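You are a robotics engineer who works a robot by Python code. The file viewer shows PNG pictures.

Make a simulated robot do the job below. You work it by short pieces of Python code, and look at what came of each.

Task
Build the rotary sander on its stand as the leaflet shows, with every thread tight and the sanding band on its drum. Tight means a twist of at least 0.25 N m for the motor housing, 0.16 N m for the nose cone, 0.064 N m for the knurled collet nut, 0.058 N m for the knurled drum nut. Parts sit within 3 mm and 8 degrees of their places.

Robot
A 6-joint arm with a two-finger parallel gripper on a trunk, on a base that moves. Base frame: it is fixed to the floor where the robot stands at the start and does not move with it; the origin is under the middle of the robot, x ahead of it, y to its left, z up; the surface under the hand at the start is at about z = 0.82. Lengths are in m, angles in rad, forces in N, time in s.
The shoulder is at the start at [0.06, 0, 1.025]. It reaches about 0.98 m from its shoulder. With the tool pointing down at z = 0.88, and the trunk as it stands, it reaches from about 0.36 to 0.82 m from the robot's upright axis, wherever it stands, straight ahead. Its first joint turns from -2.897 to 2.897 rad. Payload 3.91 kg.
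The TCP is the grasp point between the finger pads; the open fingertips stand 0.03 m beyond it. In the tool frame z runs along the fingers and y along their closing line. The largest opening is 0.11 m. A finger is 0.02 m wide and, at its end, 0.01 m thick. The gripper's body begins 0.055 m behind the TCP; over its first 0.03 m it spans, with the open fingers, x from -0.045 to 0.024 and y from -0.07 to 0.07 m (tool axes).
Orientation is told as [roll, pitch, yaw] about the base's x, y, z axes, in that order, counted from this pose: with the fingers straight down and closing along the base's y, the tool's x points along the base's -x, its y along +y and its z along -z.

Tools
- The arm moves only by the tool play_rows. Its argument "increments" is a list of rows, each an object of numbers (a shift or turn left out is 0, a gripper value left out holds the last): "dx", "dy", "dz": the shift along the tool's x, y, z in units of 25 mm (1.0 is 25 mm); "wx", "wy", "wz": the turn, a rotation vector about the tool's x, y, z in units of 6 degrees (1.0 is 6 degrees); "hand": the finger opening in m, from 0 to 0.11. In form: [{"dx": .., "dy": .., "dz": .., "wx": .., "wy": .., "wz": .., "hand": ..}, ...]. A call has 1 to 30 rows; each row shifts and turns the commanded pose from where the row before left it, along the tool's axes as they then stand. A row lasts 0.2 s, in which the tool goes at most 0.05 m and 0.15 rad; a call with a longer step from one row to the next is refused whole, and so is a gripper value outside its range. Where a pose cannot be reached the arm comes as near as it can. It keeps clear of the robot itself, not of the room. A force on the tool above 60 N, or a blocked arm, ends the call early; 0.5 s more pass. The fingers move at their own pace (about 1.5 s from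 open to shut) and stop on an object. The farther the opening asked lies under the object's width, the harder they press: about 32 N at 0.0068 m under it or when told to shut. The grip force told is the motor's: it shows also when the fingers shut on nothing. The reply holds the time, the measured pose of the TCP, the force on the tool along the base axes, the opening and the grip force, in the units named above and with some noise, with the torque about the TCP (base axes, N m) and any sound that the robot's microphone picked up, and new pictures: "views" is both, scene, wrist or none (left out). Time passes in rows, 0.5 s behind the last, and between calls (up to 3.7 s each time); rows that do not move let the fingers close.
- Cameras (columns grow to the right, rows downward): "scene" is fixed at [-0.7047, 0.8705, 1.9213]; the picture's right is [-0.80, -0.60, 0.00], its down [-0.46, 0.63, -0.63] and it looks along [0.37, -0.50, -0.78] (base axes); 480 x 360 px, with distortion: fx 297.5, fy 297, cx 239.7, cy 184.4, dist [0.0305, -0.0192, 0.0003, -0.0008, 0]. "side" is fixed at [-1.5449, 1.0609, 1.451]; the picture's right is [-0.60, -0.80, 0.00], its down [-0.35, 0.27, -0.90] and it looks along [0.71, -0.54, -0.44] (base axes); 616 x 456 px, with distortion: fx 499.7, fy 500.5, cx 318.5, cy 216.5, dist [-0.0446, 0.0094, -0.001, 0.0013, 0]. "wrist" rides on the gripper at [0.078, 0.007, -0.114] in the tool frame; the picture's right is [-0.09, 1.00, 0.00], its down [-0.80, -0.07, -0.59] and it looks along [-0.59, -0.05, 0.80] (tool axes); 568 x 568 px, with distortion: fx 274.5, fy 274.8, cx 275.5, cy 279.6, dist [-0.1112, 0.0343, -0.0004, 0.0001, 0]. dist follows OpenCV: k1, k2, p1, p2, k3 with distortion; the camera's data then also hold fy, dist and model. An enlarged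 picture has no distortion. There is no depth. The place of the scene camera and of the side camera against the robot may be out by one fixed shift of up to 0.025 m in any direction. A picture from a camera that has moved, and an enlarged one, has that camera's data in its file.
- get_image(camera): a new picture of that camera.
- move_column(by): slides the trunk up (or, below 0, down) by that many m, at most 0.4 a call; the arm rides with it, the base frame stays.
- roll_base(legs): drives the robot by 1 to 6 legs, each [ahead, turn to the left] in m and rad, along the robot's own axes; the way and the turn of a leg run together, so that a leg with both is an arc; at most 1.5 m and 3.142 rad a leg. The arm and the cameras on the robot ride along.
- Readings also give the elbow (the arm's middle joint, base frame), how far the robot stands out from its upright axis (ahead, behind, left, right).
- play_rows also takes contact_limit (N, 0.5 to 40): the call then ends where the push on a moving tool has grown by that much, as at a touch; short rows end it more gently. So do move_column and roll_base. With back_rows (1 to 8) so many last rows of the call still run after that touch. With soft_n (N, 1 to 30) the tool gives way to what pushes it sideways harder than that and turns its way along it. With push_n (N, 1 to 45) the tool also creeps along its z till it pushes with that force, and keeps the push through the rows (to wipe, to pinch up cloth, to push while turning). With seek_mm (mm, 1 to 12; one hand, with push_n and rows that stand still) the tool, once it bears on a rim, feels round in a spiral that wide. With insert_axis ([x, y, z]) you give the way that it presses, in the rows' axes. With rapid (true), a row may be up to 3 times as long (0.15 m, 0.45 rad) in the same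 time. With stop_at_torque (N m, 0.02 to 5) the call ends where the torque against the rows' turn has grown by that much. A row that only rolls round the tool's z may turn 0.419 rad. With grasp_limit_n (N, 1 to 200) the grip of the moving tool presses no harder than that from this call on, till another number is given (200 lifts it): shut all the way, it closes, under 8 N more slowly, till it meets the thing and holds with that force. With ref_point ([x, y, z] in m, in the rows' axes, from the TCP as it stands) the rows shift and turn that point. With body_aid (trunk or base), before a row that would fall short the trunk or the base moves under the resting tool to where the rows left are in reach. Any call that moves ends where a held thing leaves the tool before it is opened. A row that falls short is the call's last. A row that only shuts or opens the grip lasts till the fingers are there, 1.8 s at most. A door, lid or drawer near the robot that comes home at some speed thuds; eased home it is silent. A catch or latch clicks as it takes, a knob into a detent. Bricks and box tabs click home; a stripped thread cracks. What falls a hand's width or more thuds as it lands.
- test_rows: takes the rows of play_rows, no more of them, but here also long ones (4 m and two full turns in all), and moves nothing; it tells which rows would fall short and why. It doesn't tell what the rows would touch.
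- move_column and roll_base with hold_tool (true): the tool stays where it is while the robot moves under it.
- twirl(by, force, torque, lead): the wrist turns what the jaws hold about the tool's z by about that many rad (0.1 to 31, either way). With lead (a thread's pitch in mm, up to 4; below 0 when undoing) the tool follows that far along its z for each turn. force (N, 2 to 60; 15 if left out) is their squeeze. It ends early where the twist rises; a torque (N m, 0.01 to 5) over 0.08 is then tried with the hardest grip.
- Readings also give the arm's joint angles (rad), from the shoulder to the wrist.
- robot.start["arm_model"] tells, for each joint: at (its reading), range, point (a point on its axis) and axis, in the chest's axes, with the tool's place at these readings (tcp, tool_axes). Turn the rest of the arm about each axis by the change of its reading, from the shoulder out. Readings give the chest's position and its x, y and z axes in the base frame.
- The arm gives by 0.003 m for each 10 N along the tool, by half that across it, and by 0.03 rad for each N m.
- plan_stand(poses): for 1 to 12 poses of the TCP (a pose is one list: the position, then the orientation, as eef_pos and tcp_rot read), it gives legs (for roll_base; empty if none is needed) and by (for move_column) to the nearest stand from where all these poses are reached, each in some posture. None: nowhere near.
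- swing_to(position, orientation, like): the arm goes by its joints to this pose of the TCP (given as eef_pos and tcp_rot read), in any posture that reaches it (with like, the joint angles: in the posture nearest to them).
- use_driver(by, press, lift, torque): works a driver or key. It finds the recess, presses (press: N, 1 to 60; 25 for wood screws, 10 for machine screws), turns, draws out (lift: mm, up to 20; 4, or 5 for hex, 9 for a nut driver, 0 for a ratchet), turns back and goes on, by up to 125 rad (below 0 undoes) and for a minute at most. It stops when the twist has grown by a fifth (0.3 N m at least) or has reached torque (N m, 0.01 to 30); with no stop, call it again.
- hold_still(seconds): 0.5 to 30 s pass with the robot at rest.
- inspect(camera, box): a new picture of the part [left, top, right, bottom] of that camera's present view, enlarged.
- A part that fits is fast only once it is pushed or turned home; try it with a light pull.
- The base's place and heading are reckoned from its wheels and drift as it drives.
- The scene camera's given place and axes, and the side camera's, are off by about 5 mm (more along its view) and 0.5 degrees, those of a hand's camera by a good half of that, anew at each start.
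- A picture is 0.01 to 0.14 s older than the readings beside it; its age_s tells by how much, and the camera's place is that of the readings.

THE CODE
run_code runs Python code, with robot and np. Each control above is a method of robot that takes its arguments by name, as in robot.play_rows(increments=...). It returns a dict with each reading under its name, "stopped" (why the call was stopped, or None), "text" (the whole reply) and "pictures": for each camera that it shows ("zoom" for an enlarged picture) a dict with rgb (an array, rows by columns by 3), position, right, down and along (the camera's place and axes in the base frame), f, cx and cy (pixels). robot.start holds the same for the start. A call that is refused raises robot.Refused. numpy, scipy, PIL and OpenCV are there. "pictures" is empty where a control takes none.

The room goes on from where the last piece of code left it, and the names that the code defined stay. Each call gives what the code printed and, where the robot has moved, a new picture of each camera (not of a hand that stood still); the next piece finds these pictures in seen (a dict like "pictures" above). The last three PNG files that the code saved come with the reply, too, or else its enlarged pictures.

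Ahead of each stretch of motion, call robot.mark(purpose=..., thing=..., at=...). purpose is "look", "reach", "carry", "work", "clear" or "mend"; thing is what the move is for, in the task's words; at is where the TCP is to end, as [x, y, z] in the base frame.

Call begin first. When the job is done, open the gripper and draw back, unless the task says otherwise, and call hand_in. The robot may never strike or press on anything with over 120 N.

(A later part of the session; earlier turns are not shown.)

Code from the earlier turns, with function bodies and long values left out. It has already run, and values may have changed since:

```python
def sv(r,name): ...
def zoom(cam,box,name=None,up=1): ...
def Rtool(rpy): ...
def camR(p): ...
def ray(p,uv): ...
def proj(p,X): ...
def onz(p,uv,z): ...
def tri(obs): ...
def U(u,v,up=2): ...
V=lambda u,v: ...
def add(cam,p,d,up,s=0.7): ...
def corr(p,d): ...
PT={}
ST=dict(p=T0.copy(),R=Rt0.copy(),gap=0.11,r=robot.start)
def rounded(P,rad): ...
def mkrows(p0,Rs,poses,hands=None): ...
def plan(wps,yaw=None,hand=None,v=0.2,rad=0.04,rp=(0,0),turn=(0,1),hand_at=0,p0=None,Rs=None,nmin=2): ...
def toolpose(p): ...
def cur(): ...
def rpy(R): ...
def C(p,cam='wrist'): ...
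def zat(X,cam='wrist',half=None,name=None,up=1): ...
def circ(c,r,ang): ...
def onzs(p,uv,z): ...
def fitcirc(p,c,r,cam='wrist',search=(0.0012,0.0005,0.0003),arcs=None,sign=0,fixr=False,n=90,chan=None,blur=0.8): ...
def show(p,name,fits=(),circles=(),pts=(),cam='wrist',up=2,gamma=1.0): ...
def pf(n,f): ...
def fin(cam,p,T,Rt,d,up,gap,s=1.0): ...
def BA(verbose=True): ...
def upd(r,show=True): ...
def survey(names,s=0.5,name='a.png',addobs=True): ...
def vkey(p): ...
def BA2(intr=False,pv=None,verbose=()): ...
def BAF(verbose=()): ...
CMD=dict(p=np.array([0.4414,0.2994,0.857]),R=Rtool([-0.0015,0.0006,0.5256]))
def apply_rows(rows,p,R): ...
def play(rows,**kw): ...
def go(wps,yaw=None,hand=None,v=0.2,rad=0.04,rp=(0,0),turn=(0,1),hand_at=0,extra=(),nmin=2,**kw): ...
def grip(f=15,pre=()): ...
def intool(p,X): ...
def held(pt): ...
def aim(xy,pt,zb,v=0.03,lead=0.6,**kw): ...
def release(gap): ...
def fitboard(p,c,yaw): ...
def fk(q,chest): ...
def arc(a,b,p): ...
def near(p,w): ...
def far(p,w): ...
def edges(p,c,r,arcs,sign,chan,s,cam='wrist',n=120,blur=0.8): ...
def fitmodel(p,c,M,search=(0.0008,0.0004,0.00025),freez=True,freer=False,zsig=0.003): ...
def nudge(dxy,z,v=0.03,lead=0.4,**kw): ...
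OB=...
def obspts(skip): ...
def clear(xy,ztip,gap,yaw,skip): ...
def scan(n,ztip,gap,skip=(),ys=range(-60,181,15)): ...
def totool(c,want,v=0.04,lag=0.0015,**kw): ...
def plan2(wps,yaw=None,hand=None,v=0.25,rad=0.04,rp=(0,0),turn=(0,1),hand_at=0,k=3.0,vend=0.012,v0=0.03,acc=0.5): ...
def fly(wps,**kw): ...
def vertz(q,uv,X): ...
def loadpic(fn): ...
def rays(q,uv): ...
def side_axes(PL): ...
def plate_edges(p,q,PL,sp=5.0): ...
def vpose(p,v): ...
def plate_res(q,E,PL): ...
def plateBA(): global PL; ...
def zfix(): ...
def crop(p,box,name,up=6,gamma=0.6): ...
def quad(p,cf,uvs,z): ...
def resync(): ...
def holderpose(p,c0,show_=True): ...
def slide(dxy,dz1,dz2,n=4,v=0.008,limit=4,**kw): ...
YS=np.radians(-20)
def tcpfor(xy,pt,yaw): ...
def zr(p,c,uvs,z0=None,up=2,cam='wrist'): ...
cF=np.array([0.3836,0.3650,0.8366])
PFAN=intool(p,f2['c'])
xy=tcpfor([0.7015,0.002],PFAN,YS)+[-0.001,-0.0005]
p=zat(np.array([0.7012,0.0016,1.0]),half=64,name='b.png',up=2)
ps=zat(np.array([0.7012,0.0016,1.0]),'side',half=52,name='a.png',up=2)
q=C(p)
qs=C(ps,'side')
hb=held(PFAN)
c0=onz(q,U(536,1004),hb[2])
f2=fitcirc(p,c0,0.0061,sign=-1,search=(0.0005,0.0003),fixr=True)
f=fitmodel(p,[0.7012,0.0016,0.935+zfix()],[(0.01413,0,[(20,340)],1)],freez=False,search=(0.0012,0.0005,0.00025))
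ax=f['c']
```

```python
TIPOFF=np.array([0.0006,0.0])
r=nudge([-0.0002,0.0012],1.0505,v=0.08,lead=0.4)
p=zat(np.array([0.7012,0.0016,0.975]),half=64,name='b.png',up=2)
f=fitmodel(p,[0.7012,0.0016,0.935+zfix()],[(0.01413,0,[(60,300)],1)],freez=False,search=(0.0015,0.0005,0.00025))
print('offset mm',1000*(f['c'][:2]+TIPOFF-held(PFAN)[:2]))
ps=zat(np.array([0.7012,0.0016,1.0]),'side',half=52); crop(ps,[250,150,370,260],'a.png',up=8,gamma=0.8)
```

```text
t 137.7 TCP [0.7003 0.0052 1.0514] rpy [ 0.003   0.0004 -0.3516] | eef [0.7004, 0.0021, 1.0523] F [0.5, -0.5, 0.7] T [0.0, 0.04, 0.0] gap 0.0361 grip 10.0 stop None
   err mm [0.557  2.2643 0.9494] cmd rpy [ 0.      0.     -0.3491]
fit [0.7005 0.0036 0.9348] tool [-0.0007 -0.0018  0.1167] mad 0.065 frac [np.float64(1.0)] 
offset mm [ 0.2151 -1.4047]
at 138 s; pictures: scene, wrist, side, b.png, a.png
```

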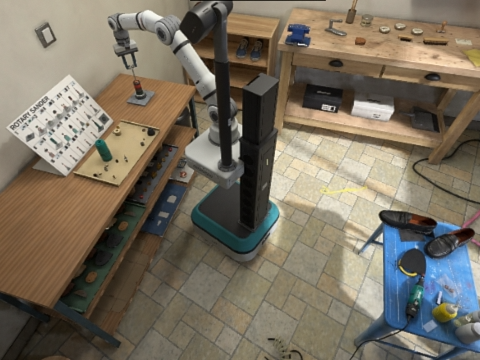

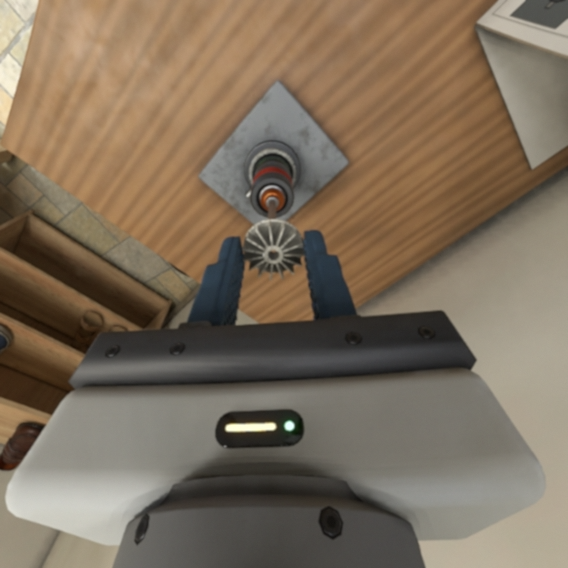

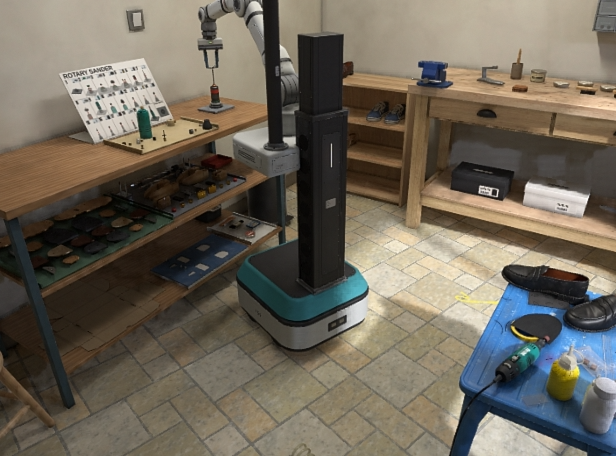

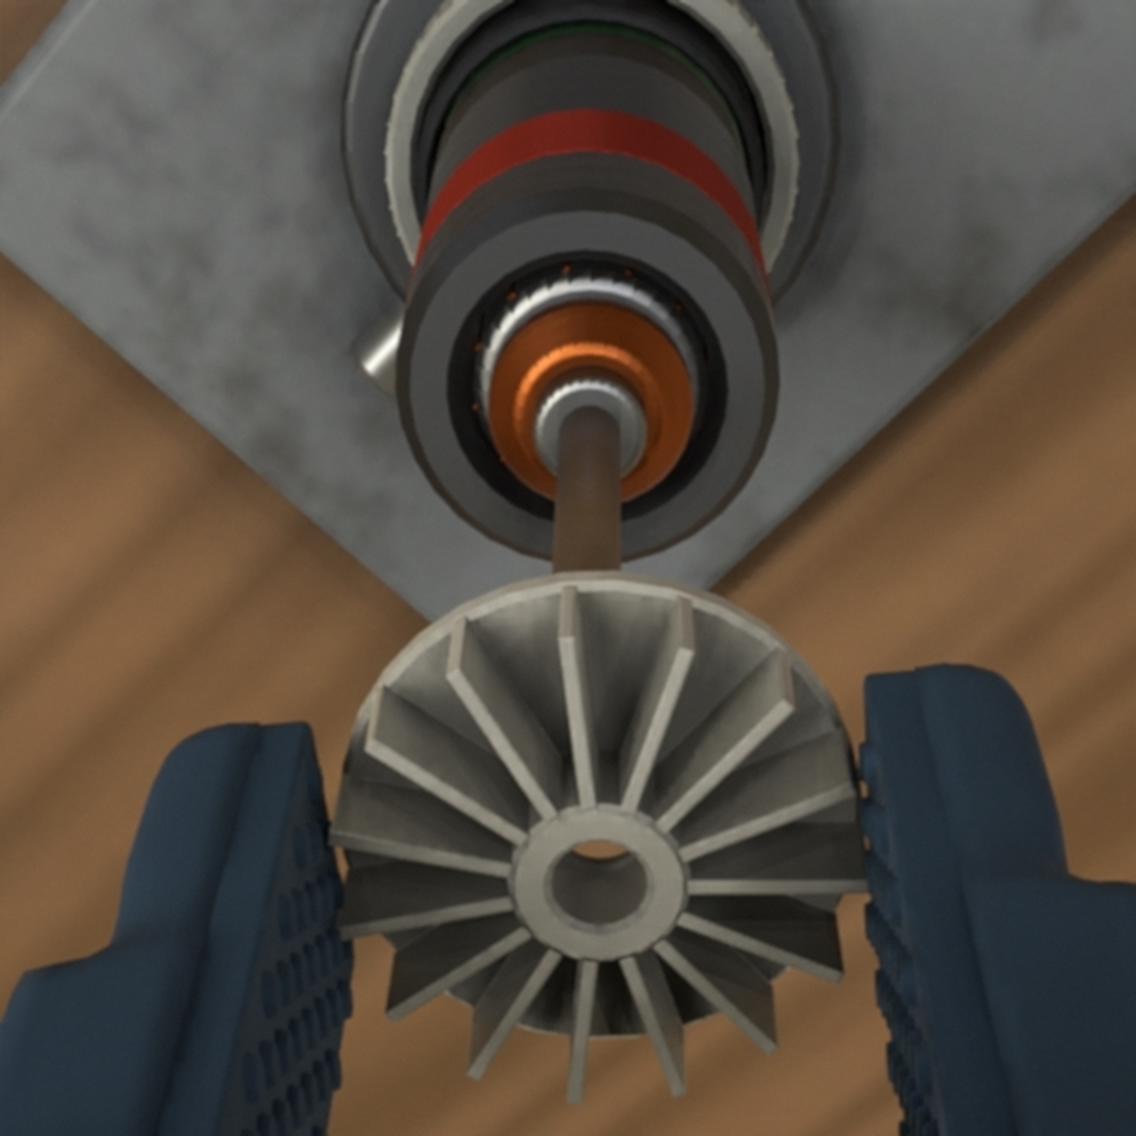

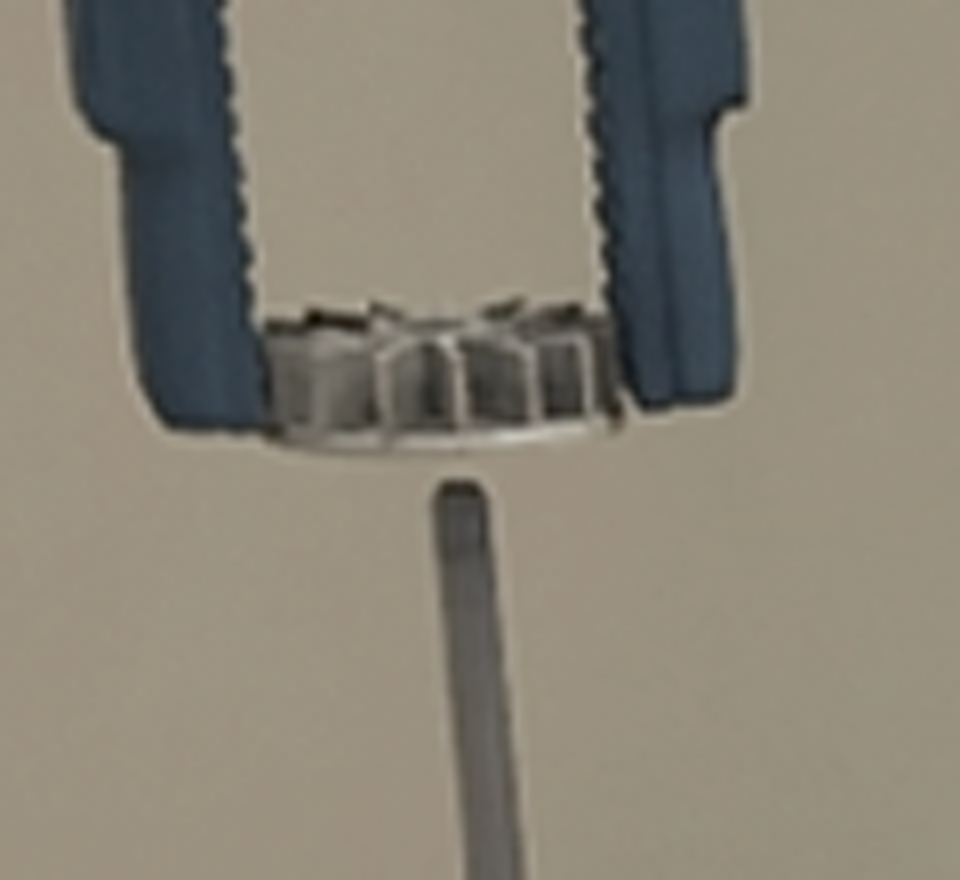

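```python
r=nudge([0.0001,-0.0003],0.972,v=0.03,lead=0.03,contact_limit=3.5)
print('fan bottom',held(PFAN+[0,0,0.0096]))
p=zat(np.array([0.7012,0.0016,0.95]),half=64,name='b.png',up=2)
ps=zat(np.array([0.7012,0.0016,0.96]),'side',half=52); crop(ps,[230,130,390,290],'a.png',up=6,gamma=0.8)
```

```text
t 142.0 TCP [0.7018 0.0031 0.9778] rpy [-0.0029  0.001  -0.3504] | eef [0.7006, 0.0014, 0.9779] F [-0.2, 0.3, 1.6] T [-0.03, 0.0, 0.0] gap 0.0361 grip 9.5 stop stopped in row 17: the force on the tool changed by as much as was asked; the commanded pose now lies on the row's line, as far along as the tool got
  >> stopped in row 17: the force on the tool changed by as much as was asked; the commanded pose now lies on the row's line, as far along as the tool got
   err mm [1.9046 0.4363 0.    ] cmd rpy [ 0.      0.     -0.3491]
fan bottom [0.7022 0.0028 0.9452]
at 142 s; pictures: scene, wrist, side, b.png, a.png
```

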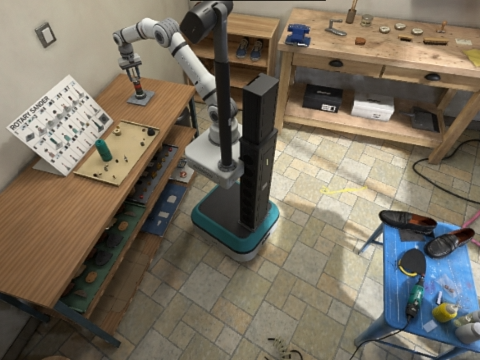

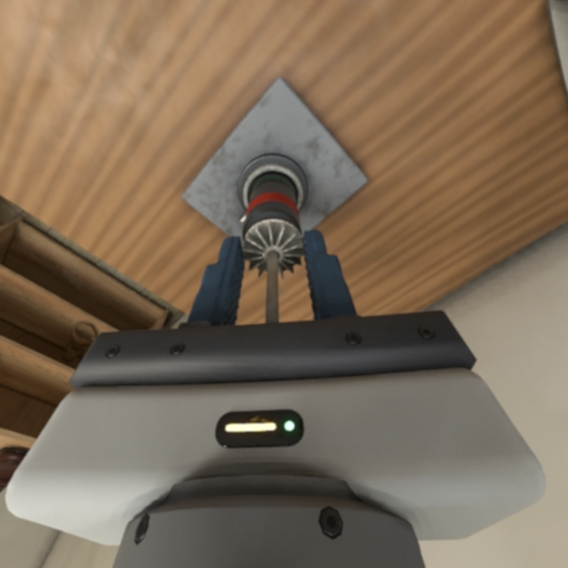

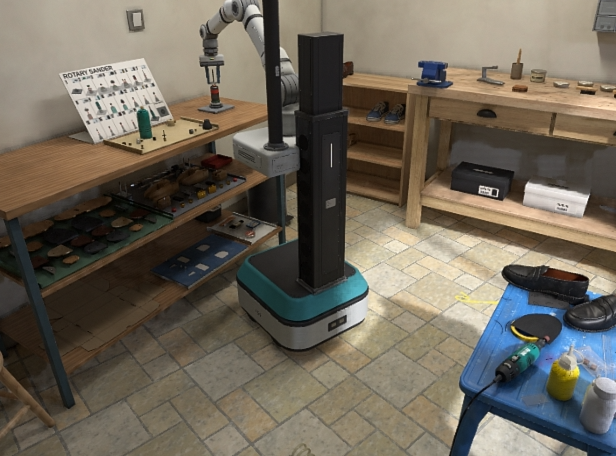

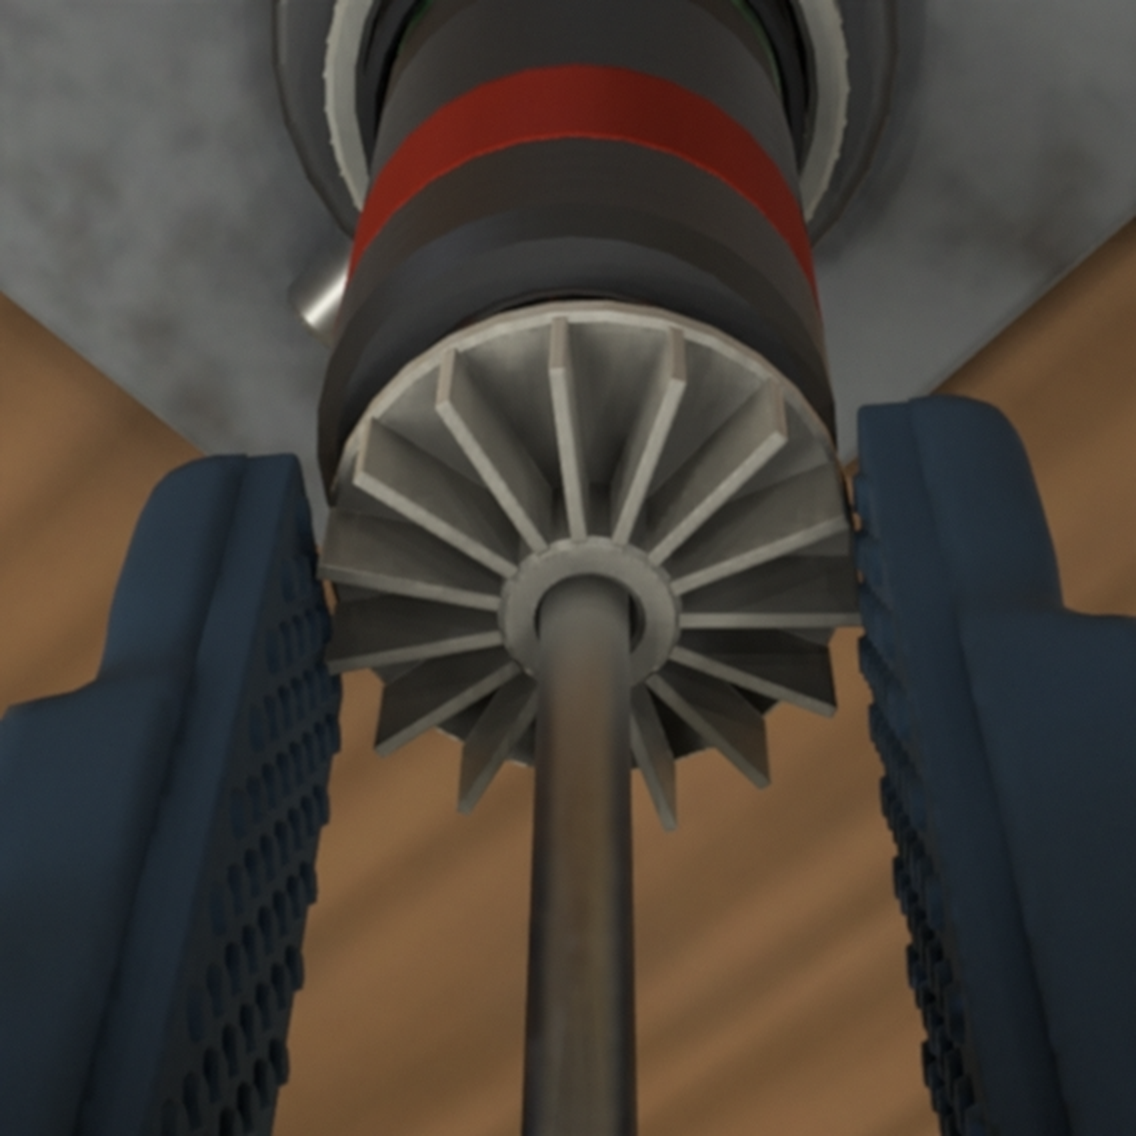

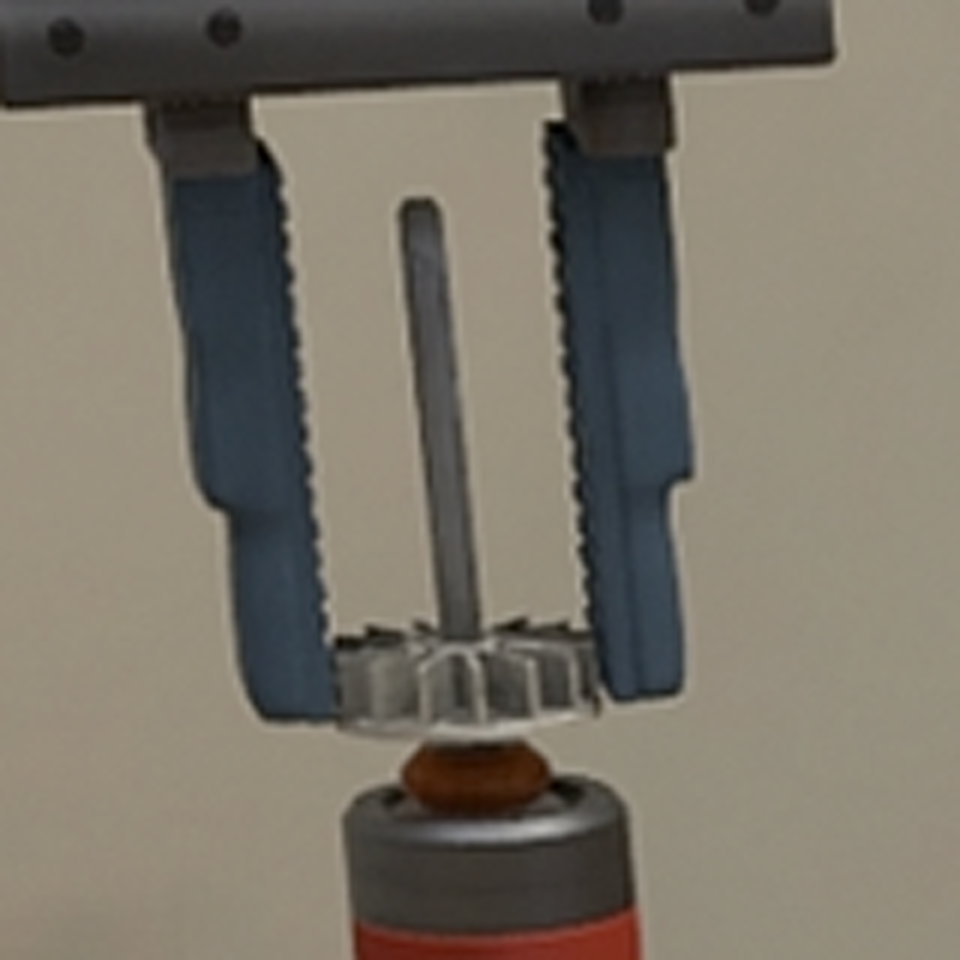

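```python
H0=np.array(PT['housing'][:2])
ph=zat(np.array([*H0,0.885]),'side',half=52); crop(ph,[220,100,400,350],'a.png',up=5,gamma=0.6)
qs=C(ph,'side')
for z in (0.827,0.86,0.88,0.90,0.91,0.92,0.93,0.94): print(z,(proj(qs,[*H0,z])-[220,100])*5)
pl=zoom('side',[58,55,178,145],'b.png',up=2)
scan('housing',0.905,0.066)
print(ST['r']['text'])
```

```text
0.827 [ 525.5216 1050.1042]
0.86 [488.0354 821.8833]
0.88 [465.0485 681.9361]
0.9 [441.8561 540.7376]
0.91 [430.182  469.6639]
0.92 [418.4554 398.2709]
0.93 [406.676  326.5567]
0.94 [394.8435 254.5189]
housing -60:66drum -45:66mandre -30:71drum -15:75drum 0:72pegA 15:68spindl 30:65spindl 45:65spindl 60:65spindl 75:66spindl 90:66drum 105:66drum 120:66drum 135:66mandre 150:71drum 165:75drum 180:72pegA
time: 142.0
eef_pos: [0.7006, 0.0014, 0.9779]
tcp_rot: [-0.001, 0.005, -0.349]
wrist_force: [-0.2, 0.3, 1.6]
ft_torque: [-0.03, 0.0, 0.0]
finger_gap: 0.0361
grip_force: 9.5
joint angles: [-0.002, 0.71, 0.0, 1.292, 0.0, 1.145, 0.354]
elbow: [0.3491, 0.0003, 1.3028]
joints allow a turn about the tool's z of: [2.618, -3.316]
trunk travel left (down, up): [-0.45, 0.16]
robot x, y, heading: [0.0005, -0.0013, 0.003]
stands out: [0.749, 0.26, 0.263, 0.263]
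chest position: [0.0001, -0.0005, 1.0244]
chest axes: [[1.0, 0.0, -0.0001], [0.0, 1.0, 0.0], [0.0001, 0.0, 1.0]]
stopped in row 17: the force on the tool changed by as much as was asked; the commanded pose now lies on the row's line, as far along as the tool got
at 142 s; pictures: a.png, b.png
```

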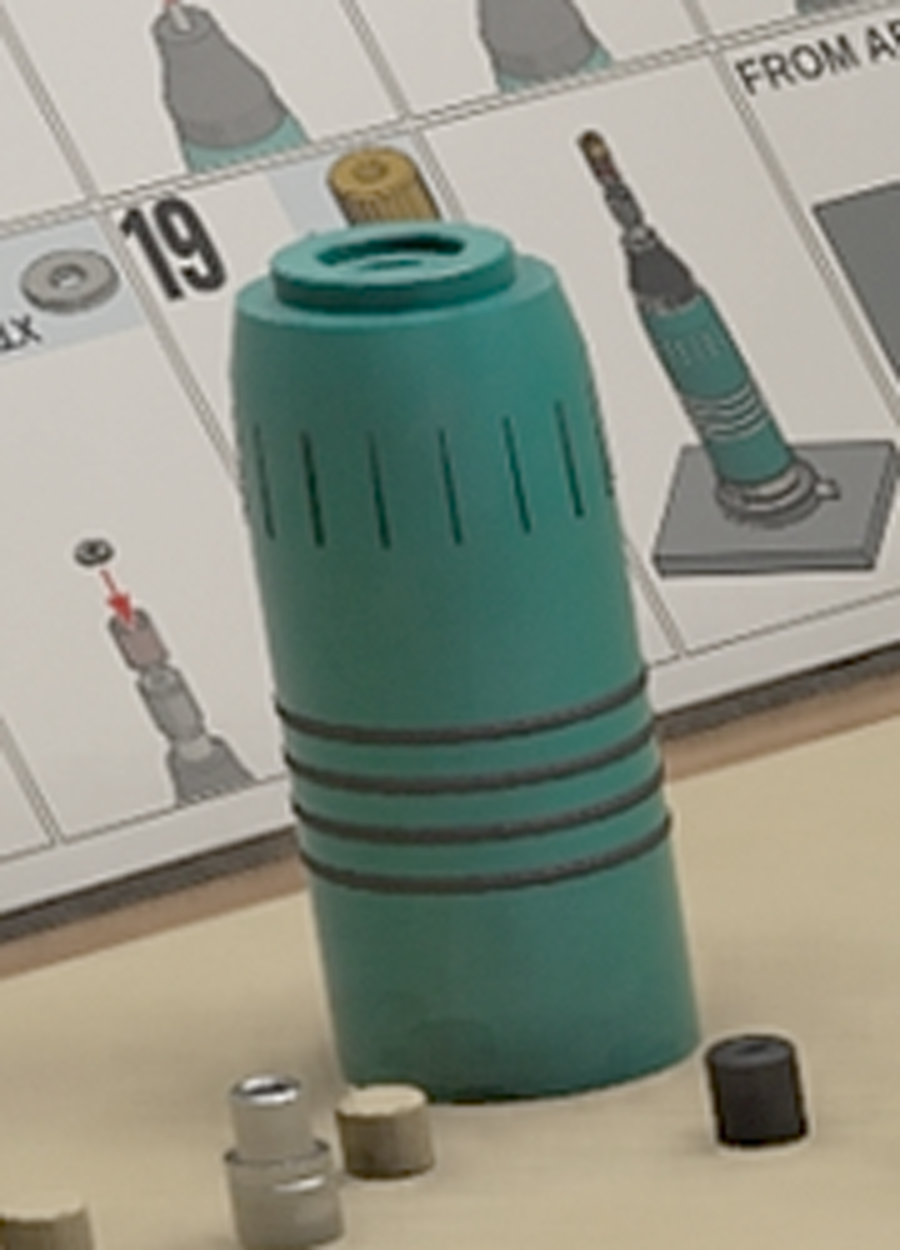

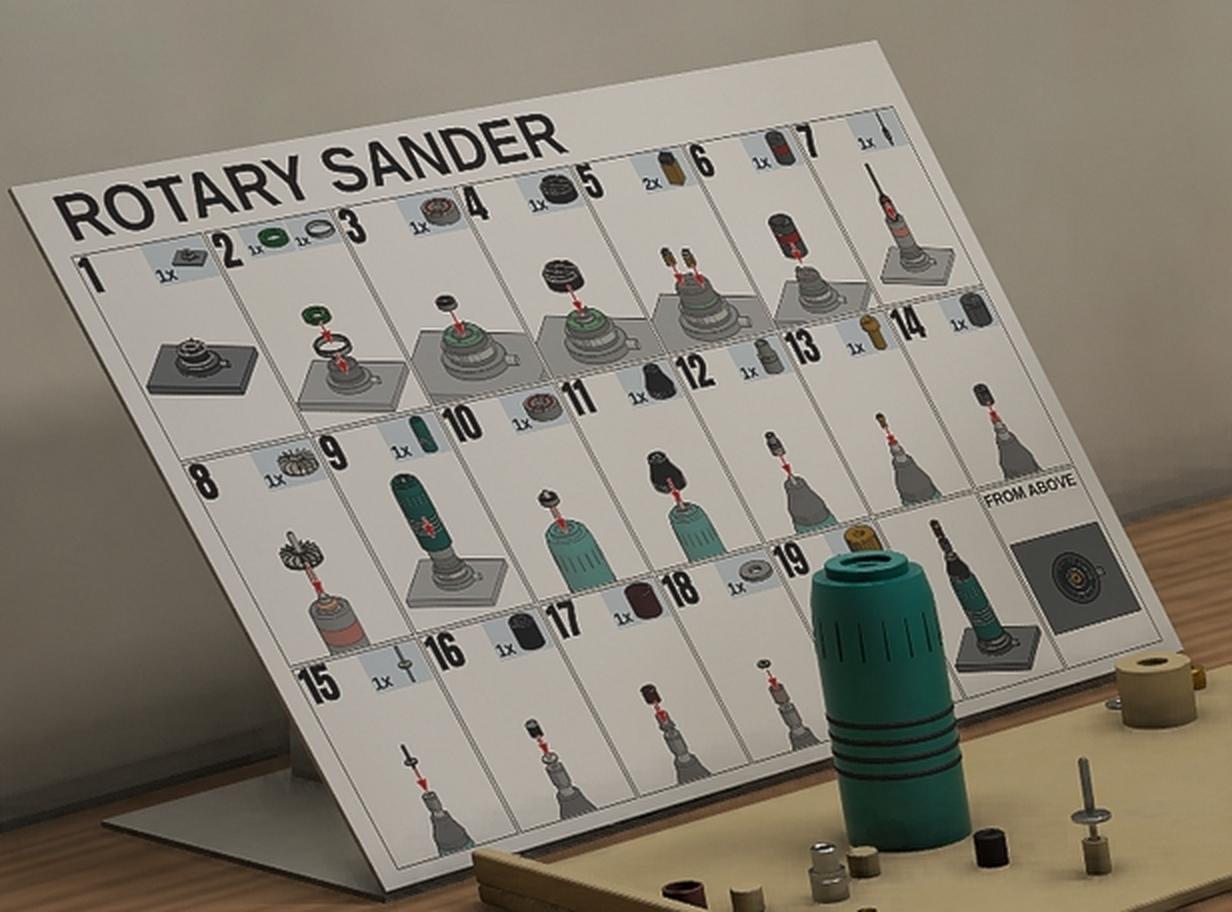

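```python
robot.mark(purpose='clear',thing='fan',at=[0.701,0.002,1.06])
release(0.046); resync()
p=zat(np.array([0.7012,0.0016,0.95]),half=64,name='a.png',up=1.5)
YH=np.radians(65)
robot.mark(purpose='reach',thing='motor housing',at=[H0[0],H0[1],0.937])
r=fly([[CMD['p'][0],CMD['p'][1],1.085],[H0[0]+0.02,H0[1]-0.04,1.03],[H0[0],H0[1],1.015],[H0[0],H0[1],0.988]],yaw=YH,hand=0.066,hand_at=0.2,turn=(0.15,0.85),rad=0.03)
p=zat(np.array([*H0,0.93]),half=64,name='b.png',up=2)
```

```text
t 142.5 TCP [0.7019 0.0032 0.9774] rpy [-0.0033  0.0014 -0.3503] | eef [0.7008, 0.0015, 0.9775] F [-1.4, -0.8, -0.4] T [-0.02, 0.0, 0.0] gap 0.046 grip 0.1 stop None
  >> mean force: [0.01, 0.12, 0.24]
   err mm [ 2.0465  0.5217 -0.4317] cmd rpy [ 0.      0.     -0.3491]
20 rows
t 146.8 TCP [0.4514 0.4455 0.9894] rpy [ 0.0034 -0.0001  1.1355] | eef [0.449, 0.444, 0.9903] F [0.1, -0.6, 0.5] T [0.0, -0.02, 0.04] gap 0.0663 grip 0.1 stop None
   err mm [1.1451 0.6532 1.3875] cmd rpy [0.     0.     1.1345]
at 147 s; pictures: scene, wrist, side, a.png, b.png
```

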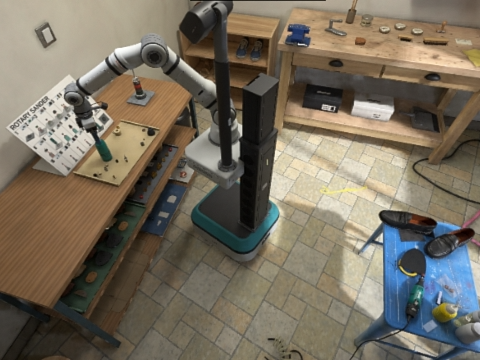

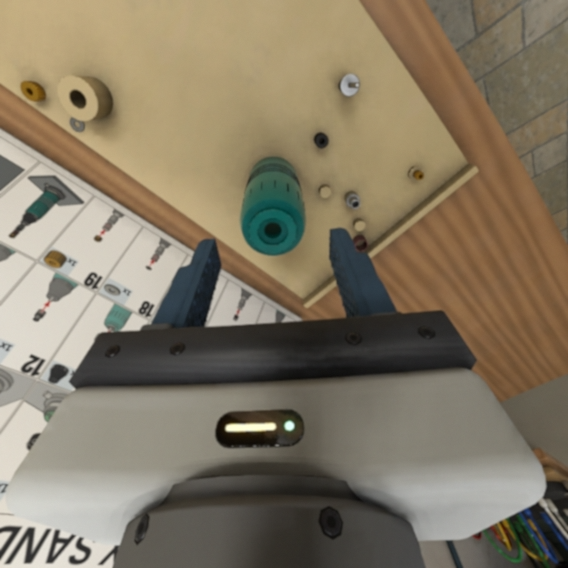

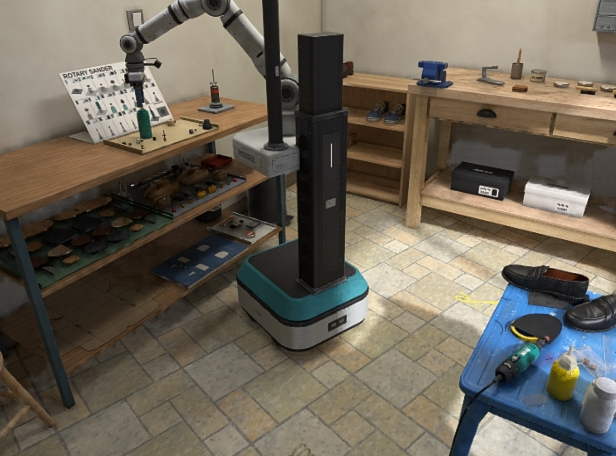

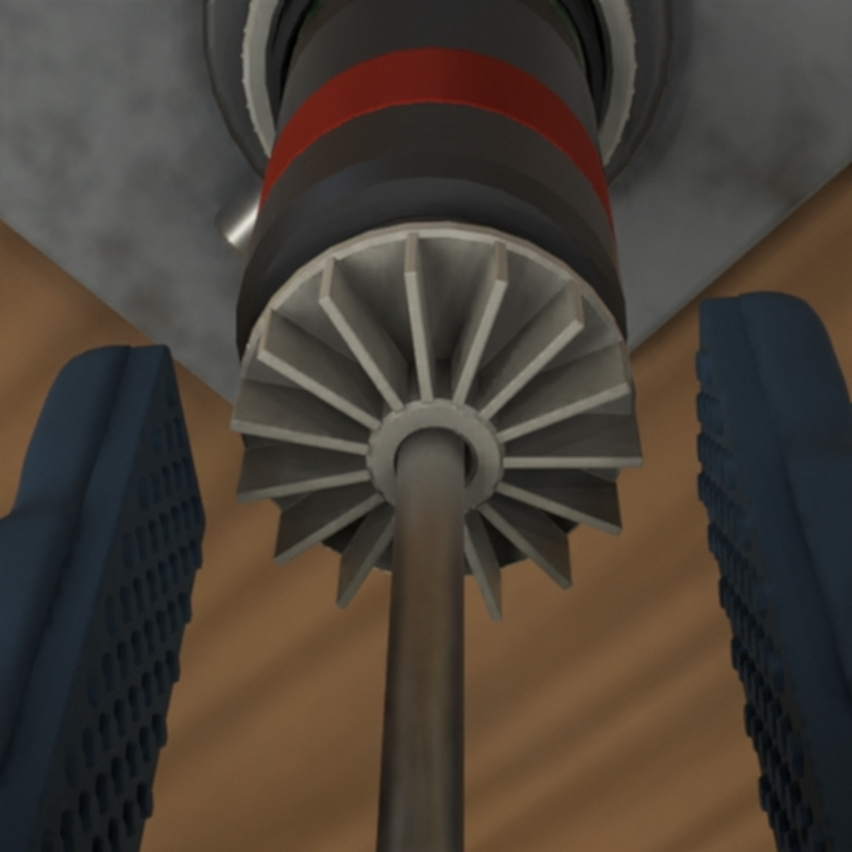

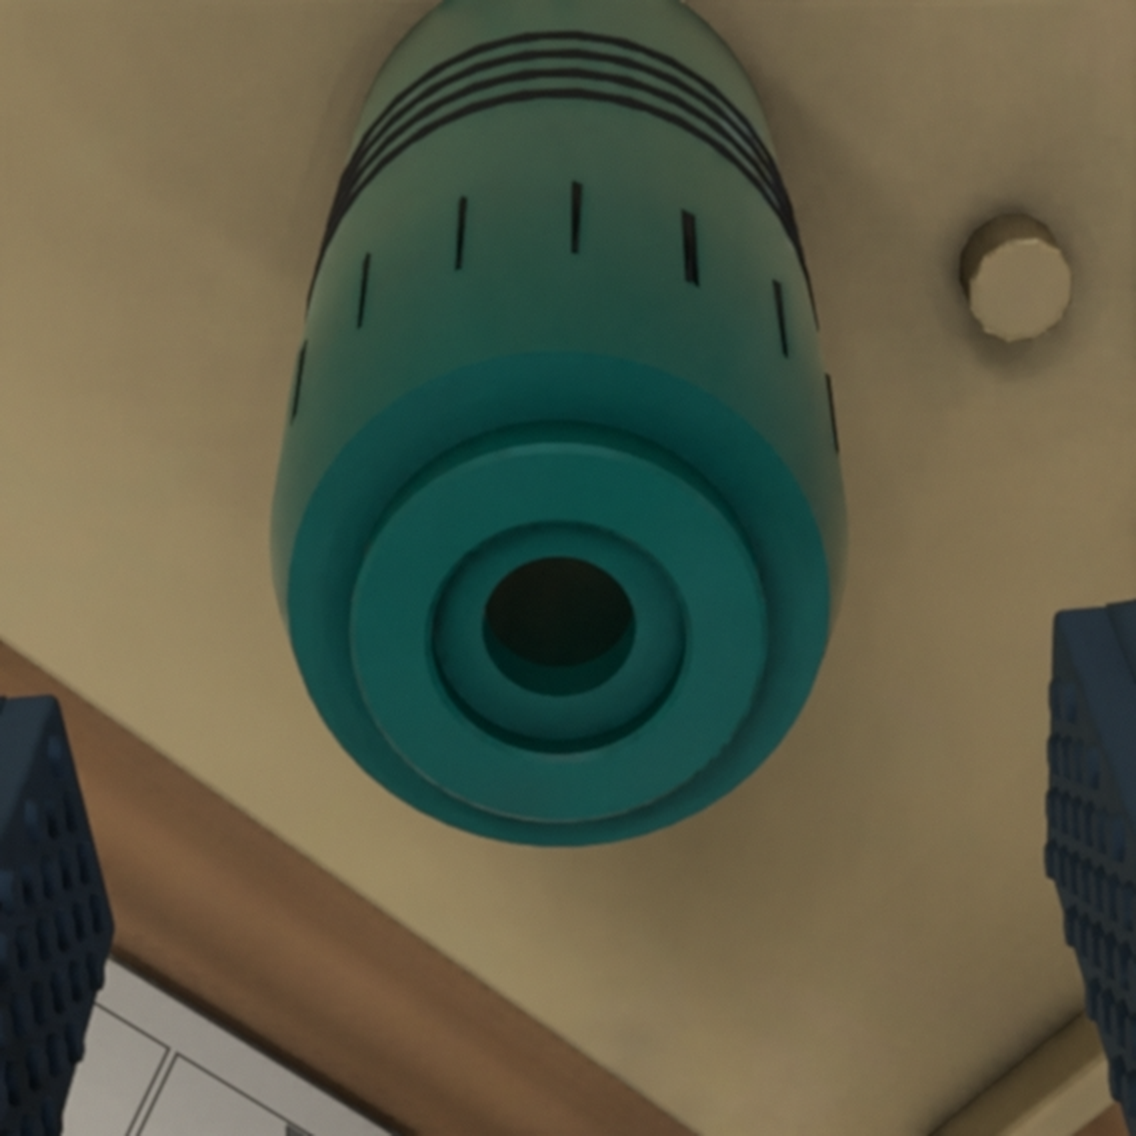

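```python
p=zat(np.array([*H0,0.89]),half=64); q=C(p); zt=0.9405+zfix(); print(zt)
pA=zat(np.array([*H0,0.93]),half=64); qA=C(pA)
c0=onz(qA,U(559,637),zt)
f=fitcirc(pA,c0,0.0101,sign=1,search=(0.0006,0.0003)); pf('seat',f)
f2=fitcirc(pA,c0,0.0165,sign=-1,search=(0.0006,0.0003)); pf('spig',f2)
f3=fitcirc(pA,c0-[0,0,0.003],0.006,sign=1,search=(0.0006,0.0003)); pf('hole',f3)
f4=fitcirc(pA,c0-[0,0,0.004],0.022,chan=(1,-1,0),sign=1,search=(0.001,0.0003)); pf('shoulder',f4)
f5=fitcirc(p,[c0[0],c0[1],0.827+zfix()],0.0257,chan=(1,-1,0),sign=1,arcs=[arc(130,230,p)],search=(0.0015,0.0006,0.0003)); pf('foot',f5)
show(pA,'a.png',fits=[f,f2,f3,f4],up=1.5); show(p,'b.png',fits=[f5],up=1.5)
z1=zoom('wrist',[300,60,440,260],'c.png',up=2)
HOV_H=dict(pic=ST['pic'],z1=z1)
```

```text
0.9402437314294145
seat [0.4512 0.4444 0.9402] d 19.65 mad 0.038 frac 0.96
spig [0.4512 0.4446 0.9402] d 31.91 mad 0.025 frac 0.97
hole [0.4514 0.4448 0.9372] d 11.87 mad 0.007 frac 1.00
shoulder [0.451  0.4443 0.9362] d 41.91 mad 0.026 frac 1.00
foot [0.4513 0.4447 0.8267] d 48.49 mad 0.027 frac 1.00
at 147 s; pictures: a.png, b.png, c.png
```

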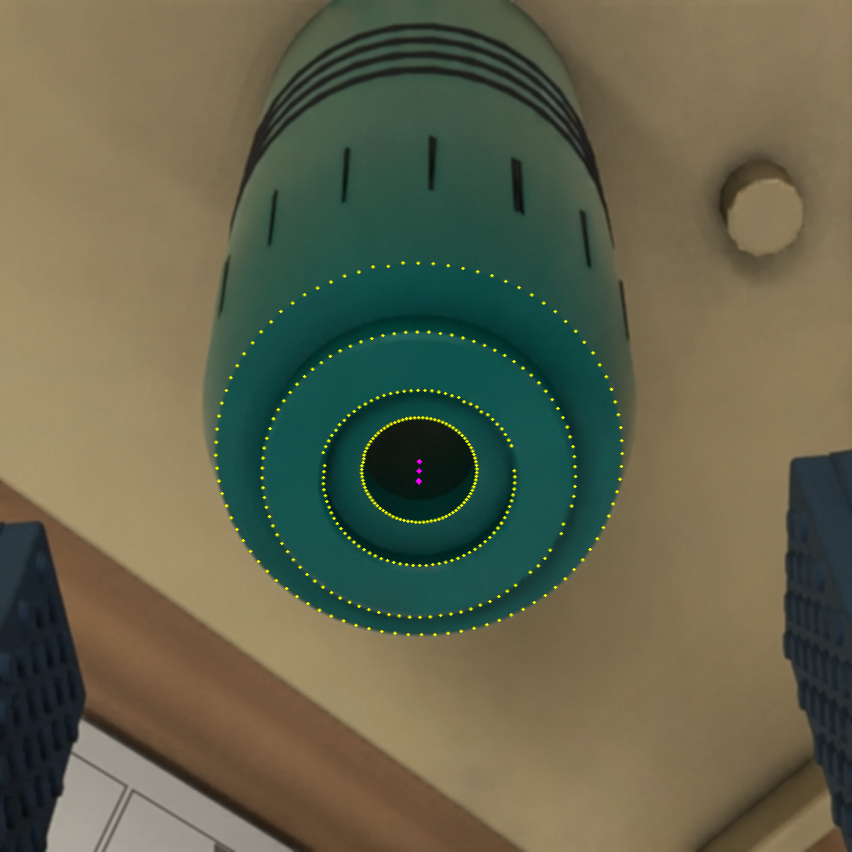

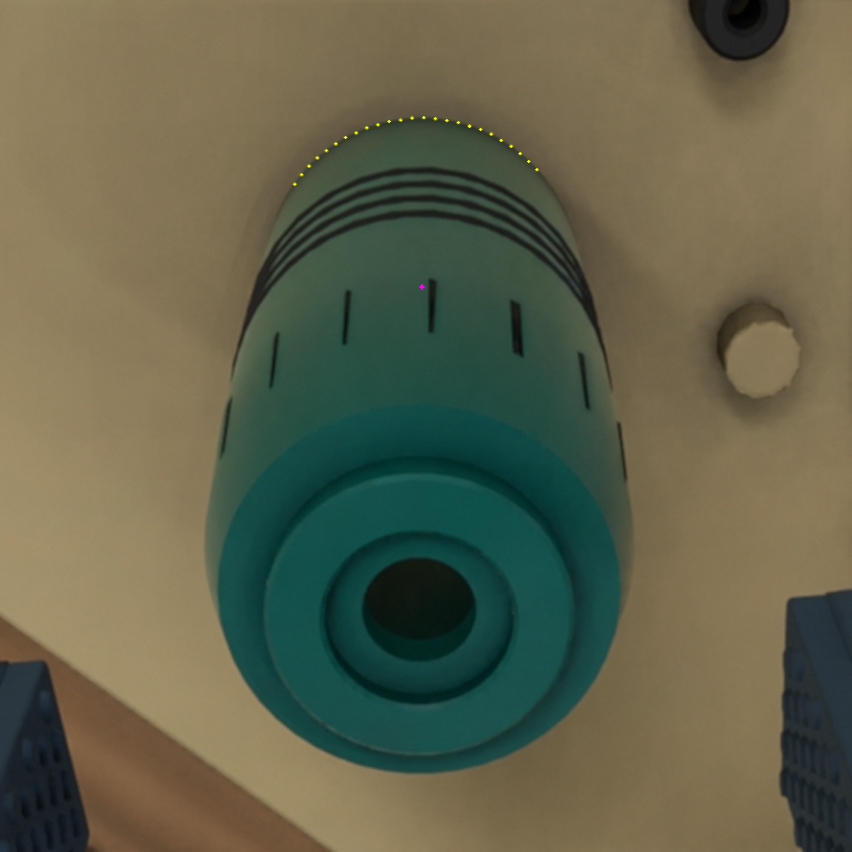

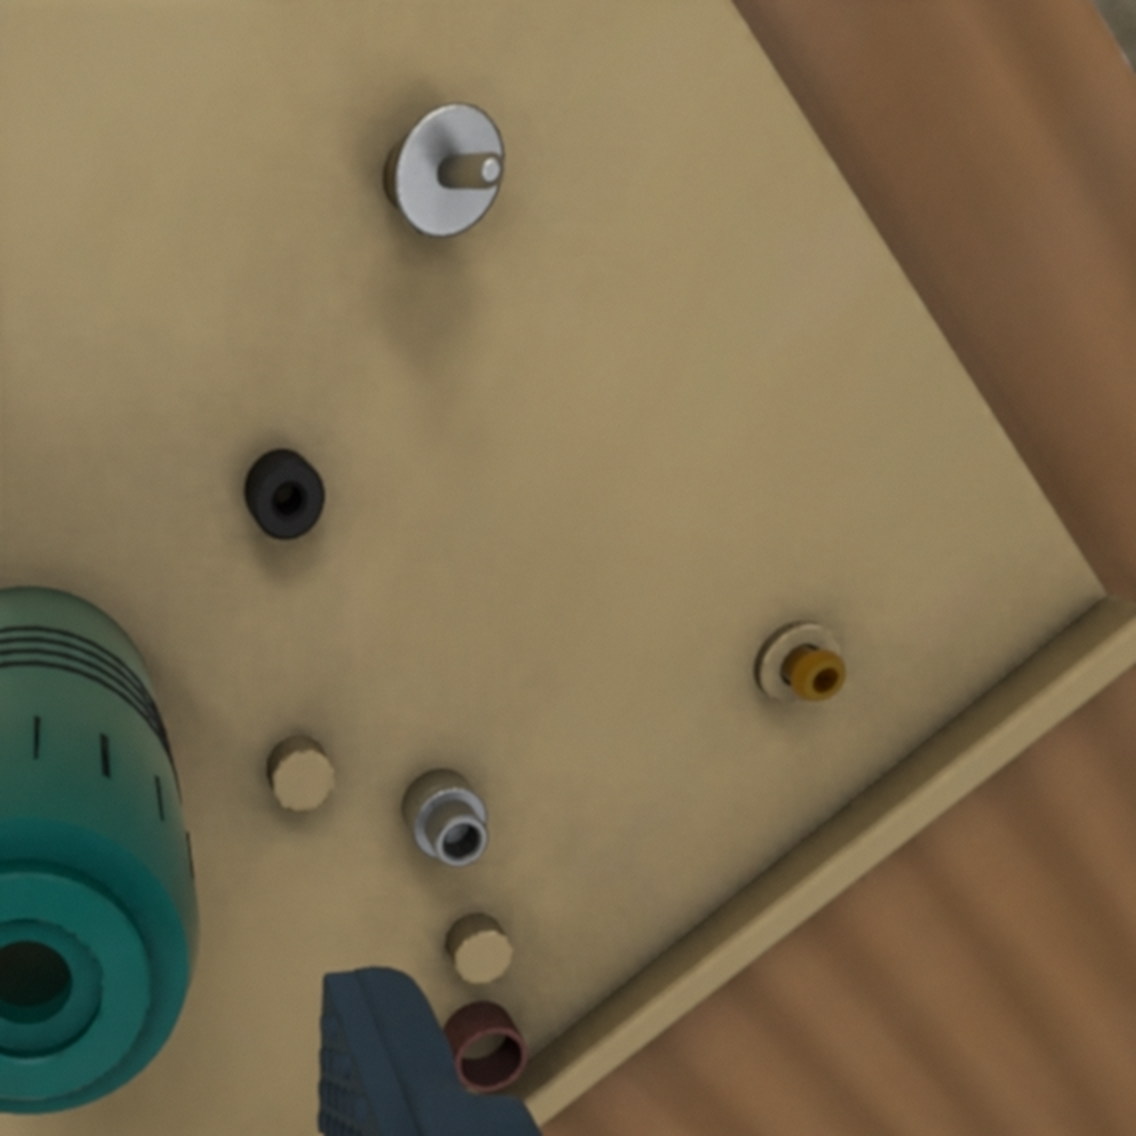

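```python
ZH={n:zat(np.array(PT[n]),half=48) for n in ['mandrel','drum','collet','spindle','band','washer','dnut']}
ZH['leaf1']=zoom('wrist',[0,230,160,390]); ZH['leaf2']=zoom('wrist',[0,150,180,330])
cH=np.array([0.4513,0.4446,0.9402])
r=totool(cH,[0.0,0.0,-0.004],v=0.07,lag=0.001)
r=grip(30)
p=zat(held([0,0,0.02]),half=80,name='b.png',up=2)
```

```text
move mm [ -0.0925  -0.8979 -53.1874]
t 148.5 TCP [0.4513 0.4434 0.9359] rpy [0.0052 0.0006 1.1363] | eef [0.4502, 0.4413, 0.9379] F [-0.3, 0.3, -0.6] T [-0.01, -0.01, -0.04] gap 0.0663 grip 0.0 stop None
   err mm [ 1.169  -0.5139  0.7173] cmd rpy [0.     0.     1.1345]
t 149.8 TCP [0.4514 0.4434 0.9363] rpy [ 0.0048 -0.0001  1.1365] | eef [0.4503, 0.4413, 0.9383] F [-0.6, 0.2, 0.6] T [0.03, -0.01, -0.02] gap 0.0456 grip 31.5 stop None
  >> mean force: [-0.36, 0.18, 0.51]
   err mm [ 1.233  -0.5468  1.079 ] cmd rpy [0.     0.     1.1345]
at 150 s; pictures: scene, wrist, side, b.png
```

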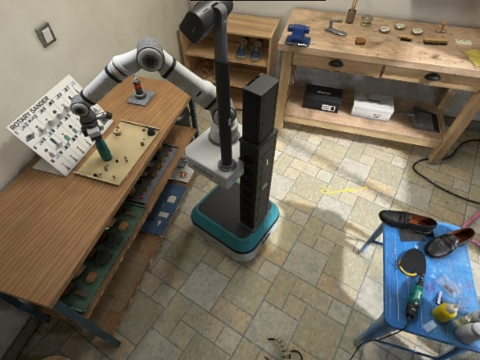

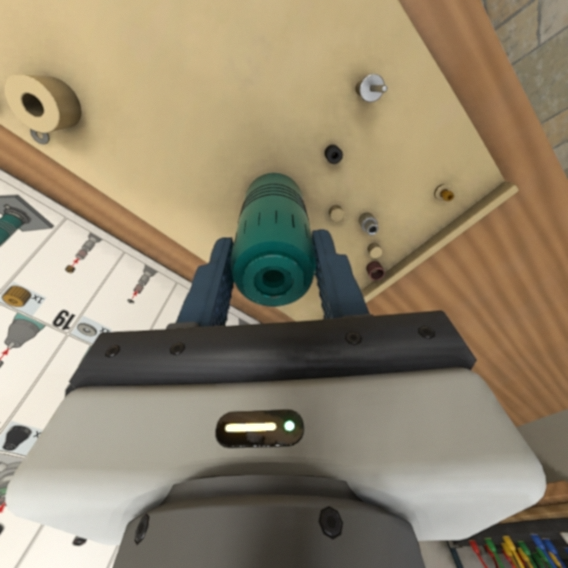

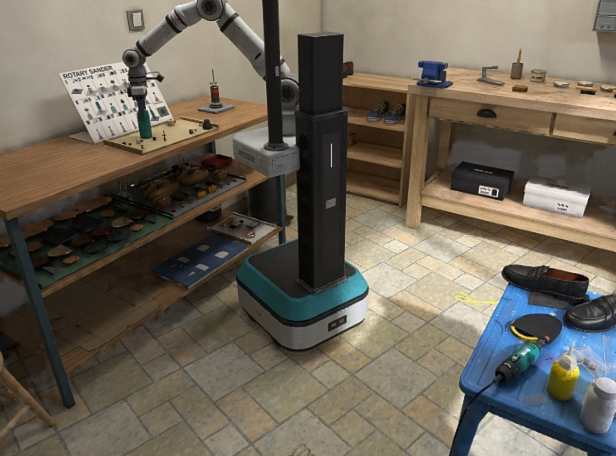

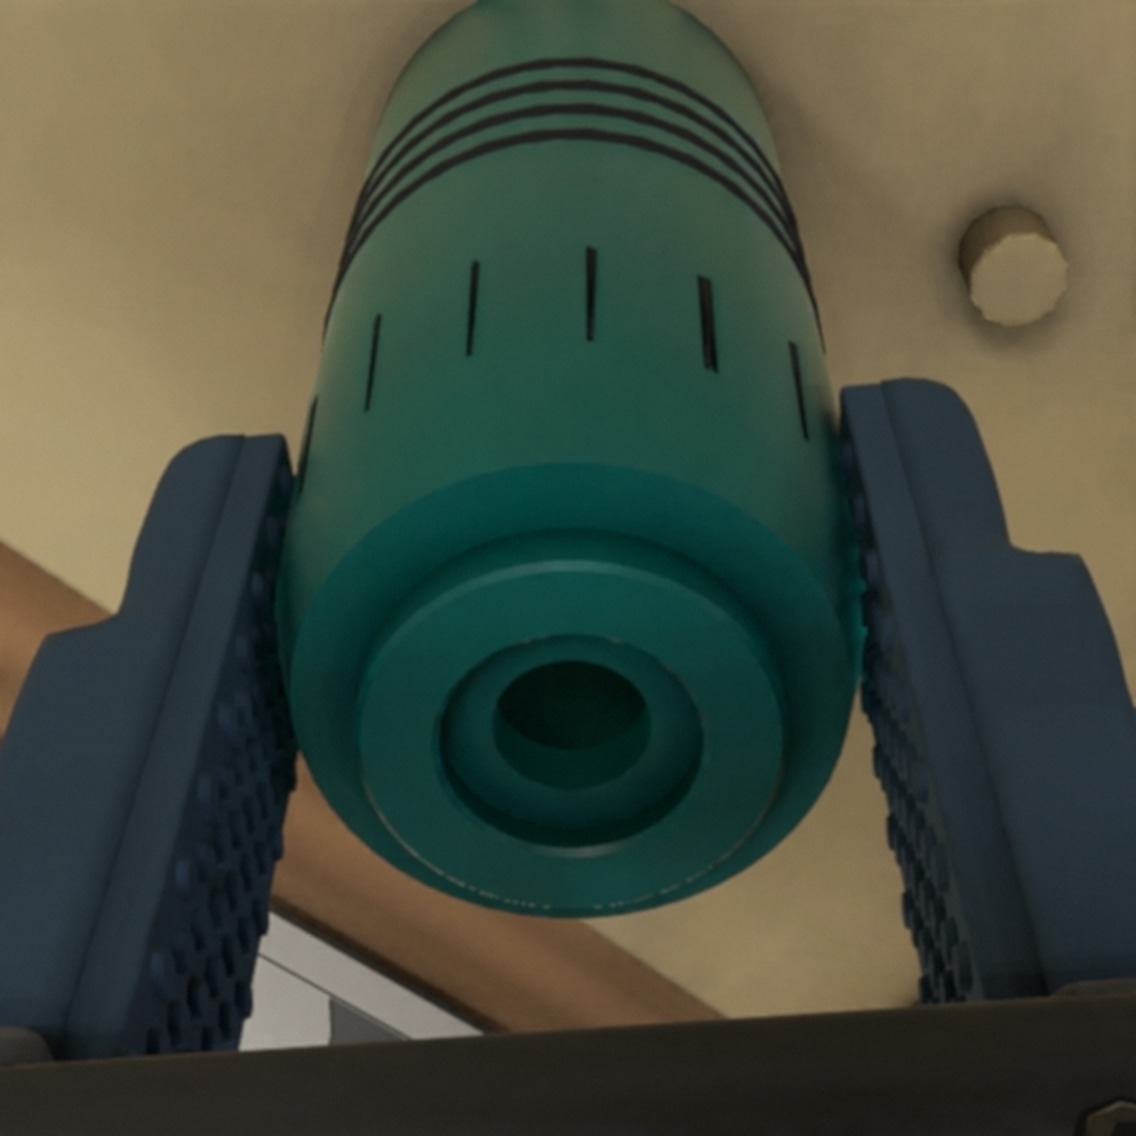

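```python
OB.pop('housing',None)
ZH2={n:zat(np.array(PT[n]),half=48) for n in ['mandrel','drum','collet','spindle','band','washer']}
HOUS=[(0.00593,-0.0025,None,1),(0.02095,-0.0046,None,1,(1,-1,0)),(0.00982,0,[(120,240)],1)]
def hous_pose(p=None):
    p=zat(held([0,0,0.03]),half=80)
    top=held([0,0,-0.0035]); c0=onz(C(p),proj(C(p),top),top[2])
    f=fitmodel(p,c0,HOUS[:2],search=(0.0015,0.0006,0.0003),freez=False)
    f5=fitcirc(p,held([0,0,-0.0035+0.1135]),0.02425,chan=(1,-1,0),sign=1,arcs=[arc(135,225,p)],search=(0.0025,0.0008,0.0003),fixr=True)
    print('foot',f5['c'],intool(p,f5['c']),f5['mad'])
    return p,f,f5
p,f,f5=hous_pose(); show(p,'b.png',fits=[f,f5],up=2)
PHT=intool(p,f['c']); PHB=intool(p,f5['c'])
xy=tcpfor([0.7010,0.0016],PHB,YH)+[-0.001,0]
wps=[[CMD['p'][0],CMD['p'][1],1.05],[0.56,0.27,1.15],[xy[0]-0.015,xy[1]+0.03,1.165],[xy[0],xy[1],1.15],[xy[0],xy[1],1.075]]
rows=plan2(wps,yaw=YH,rad=0.03); print(len(rows)); print(robot.test_rows(increments=rows[:30])['text'])
```

```text
fit [0.4515 0.444  0.9398] tool [-0.0006  0.0001 -0.0035] mad 0.031 frac [np.float64(1.0), np.float64(0.96)] 
foot [0.4515 0.4442 0.8263] [-0.0008 -0.0003  0.11  ] 1.853779888453047e-05
20
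every row is in reach
at 150 s; pictures: scene, wrist, side, b.png
```

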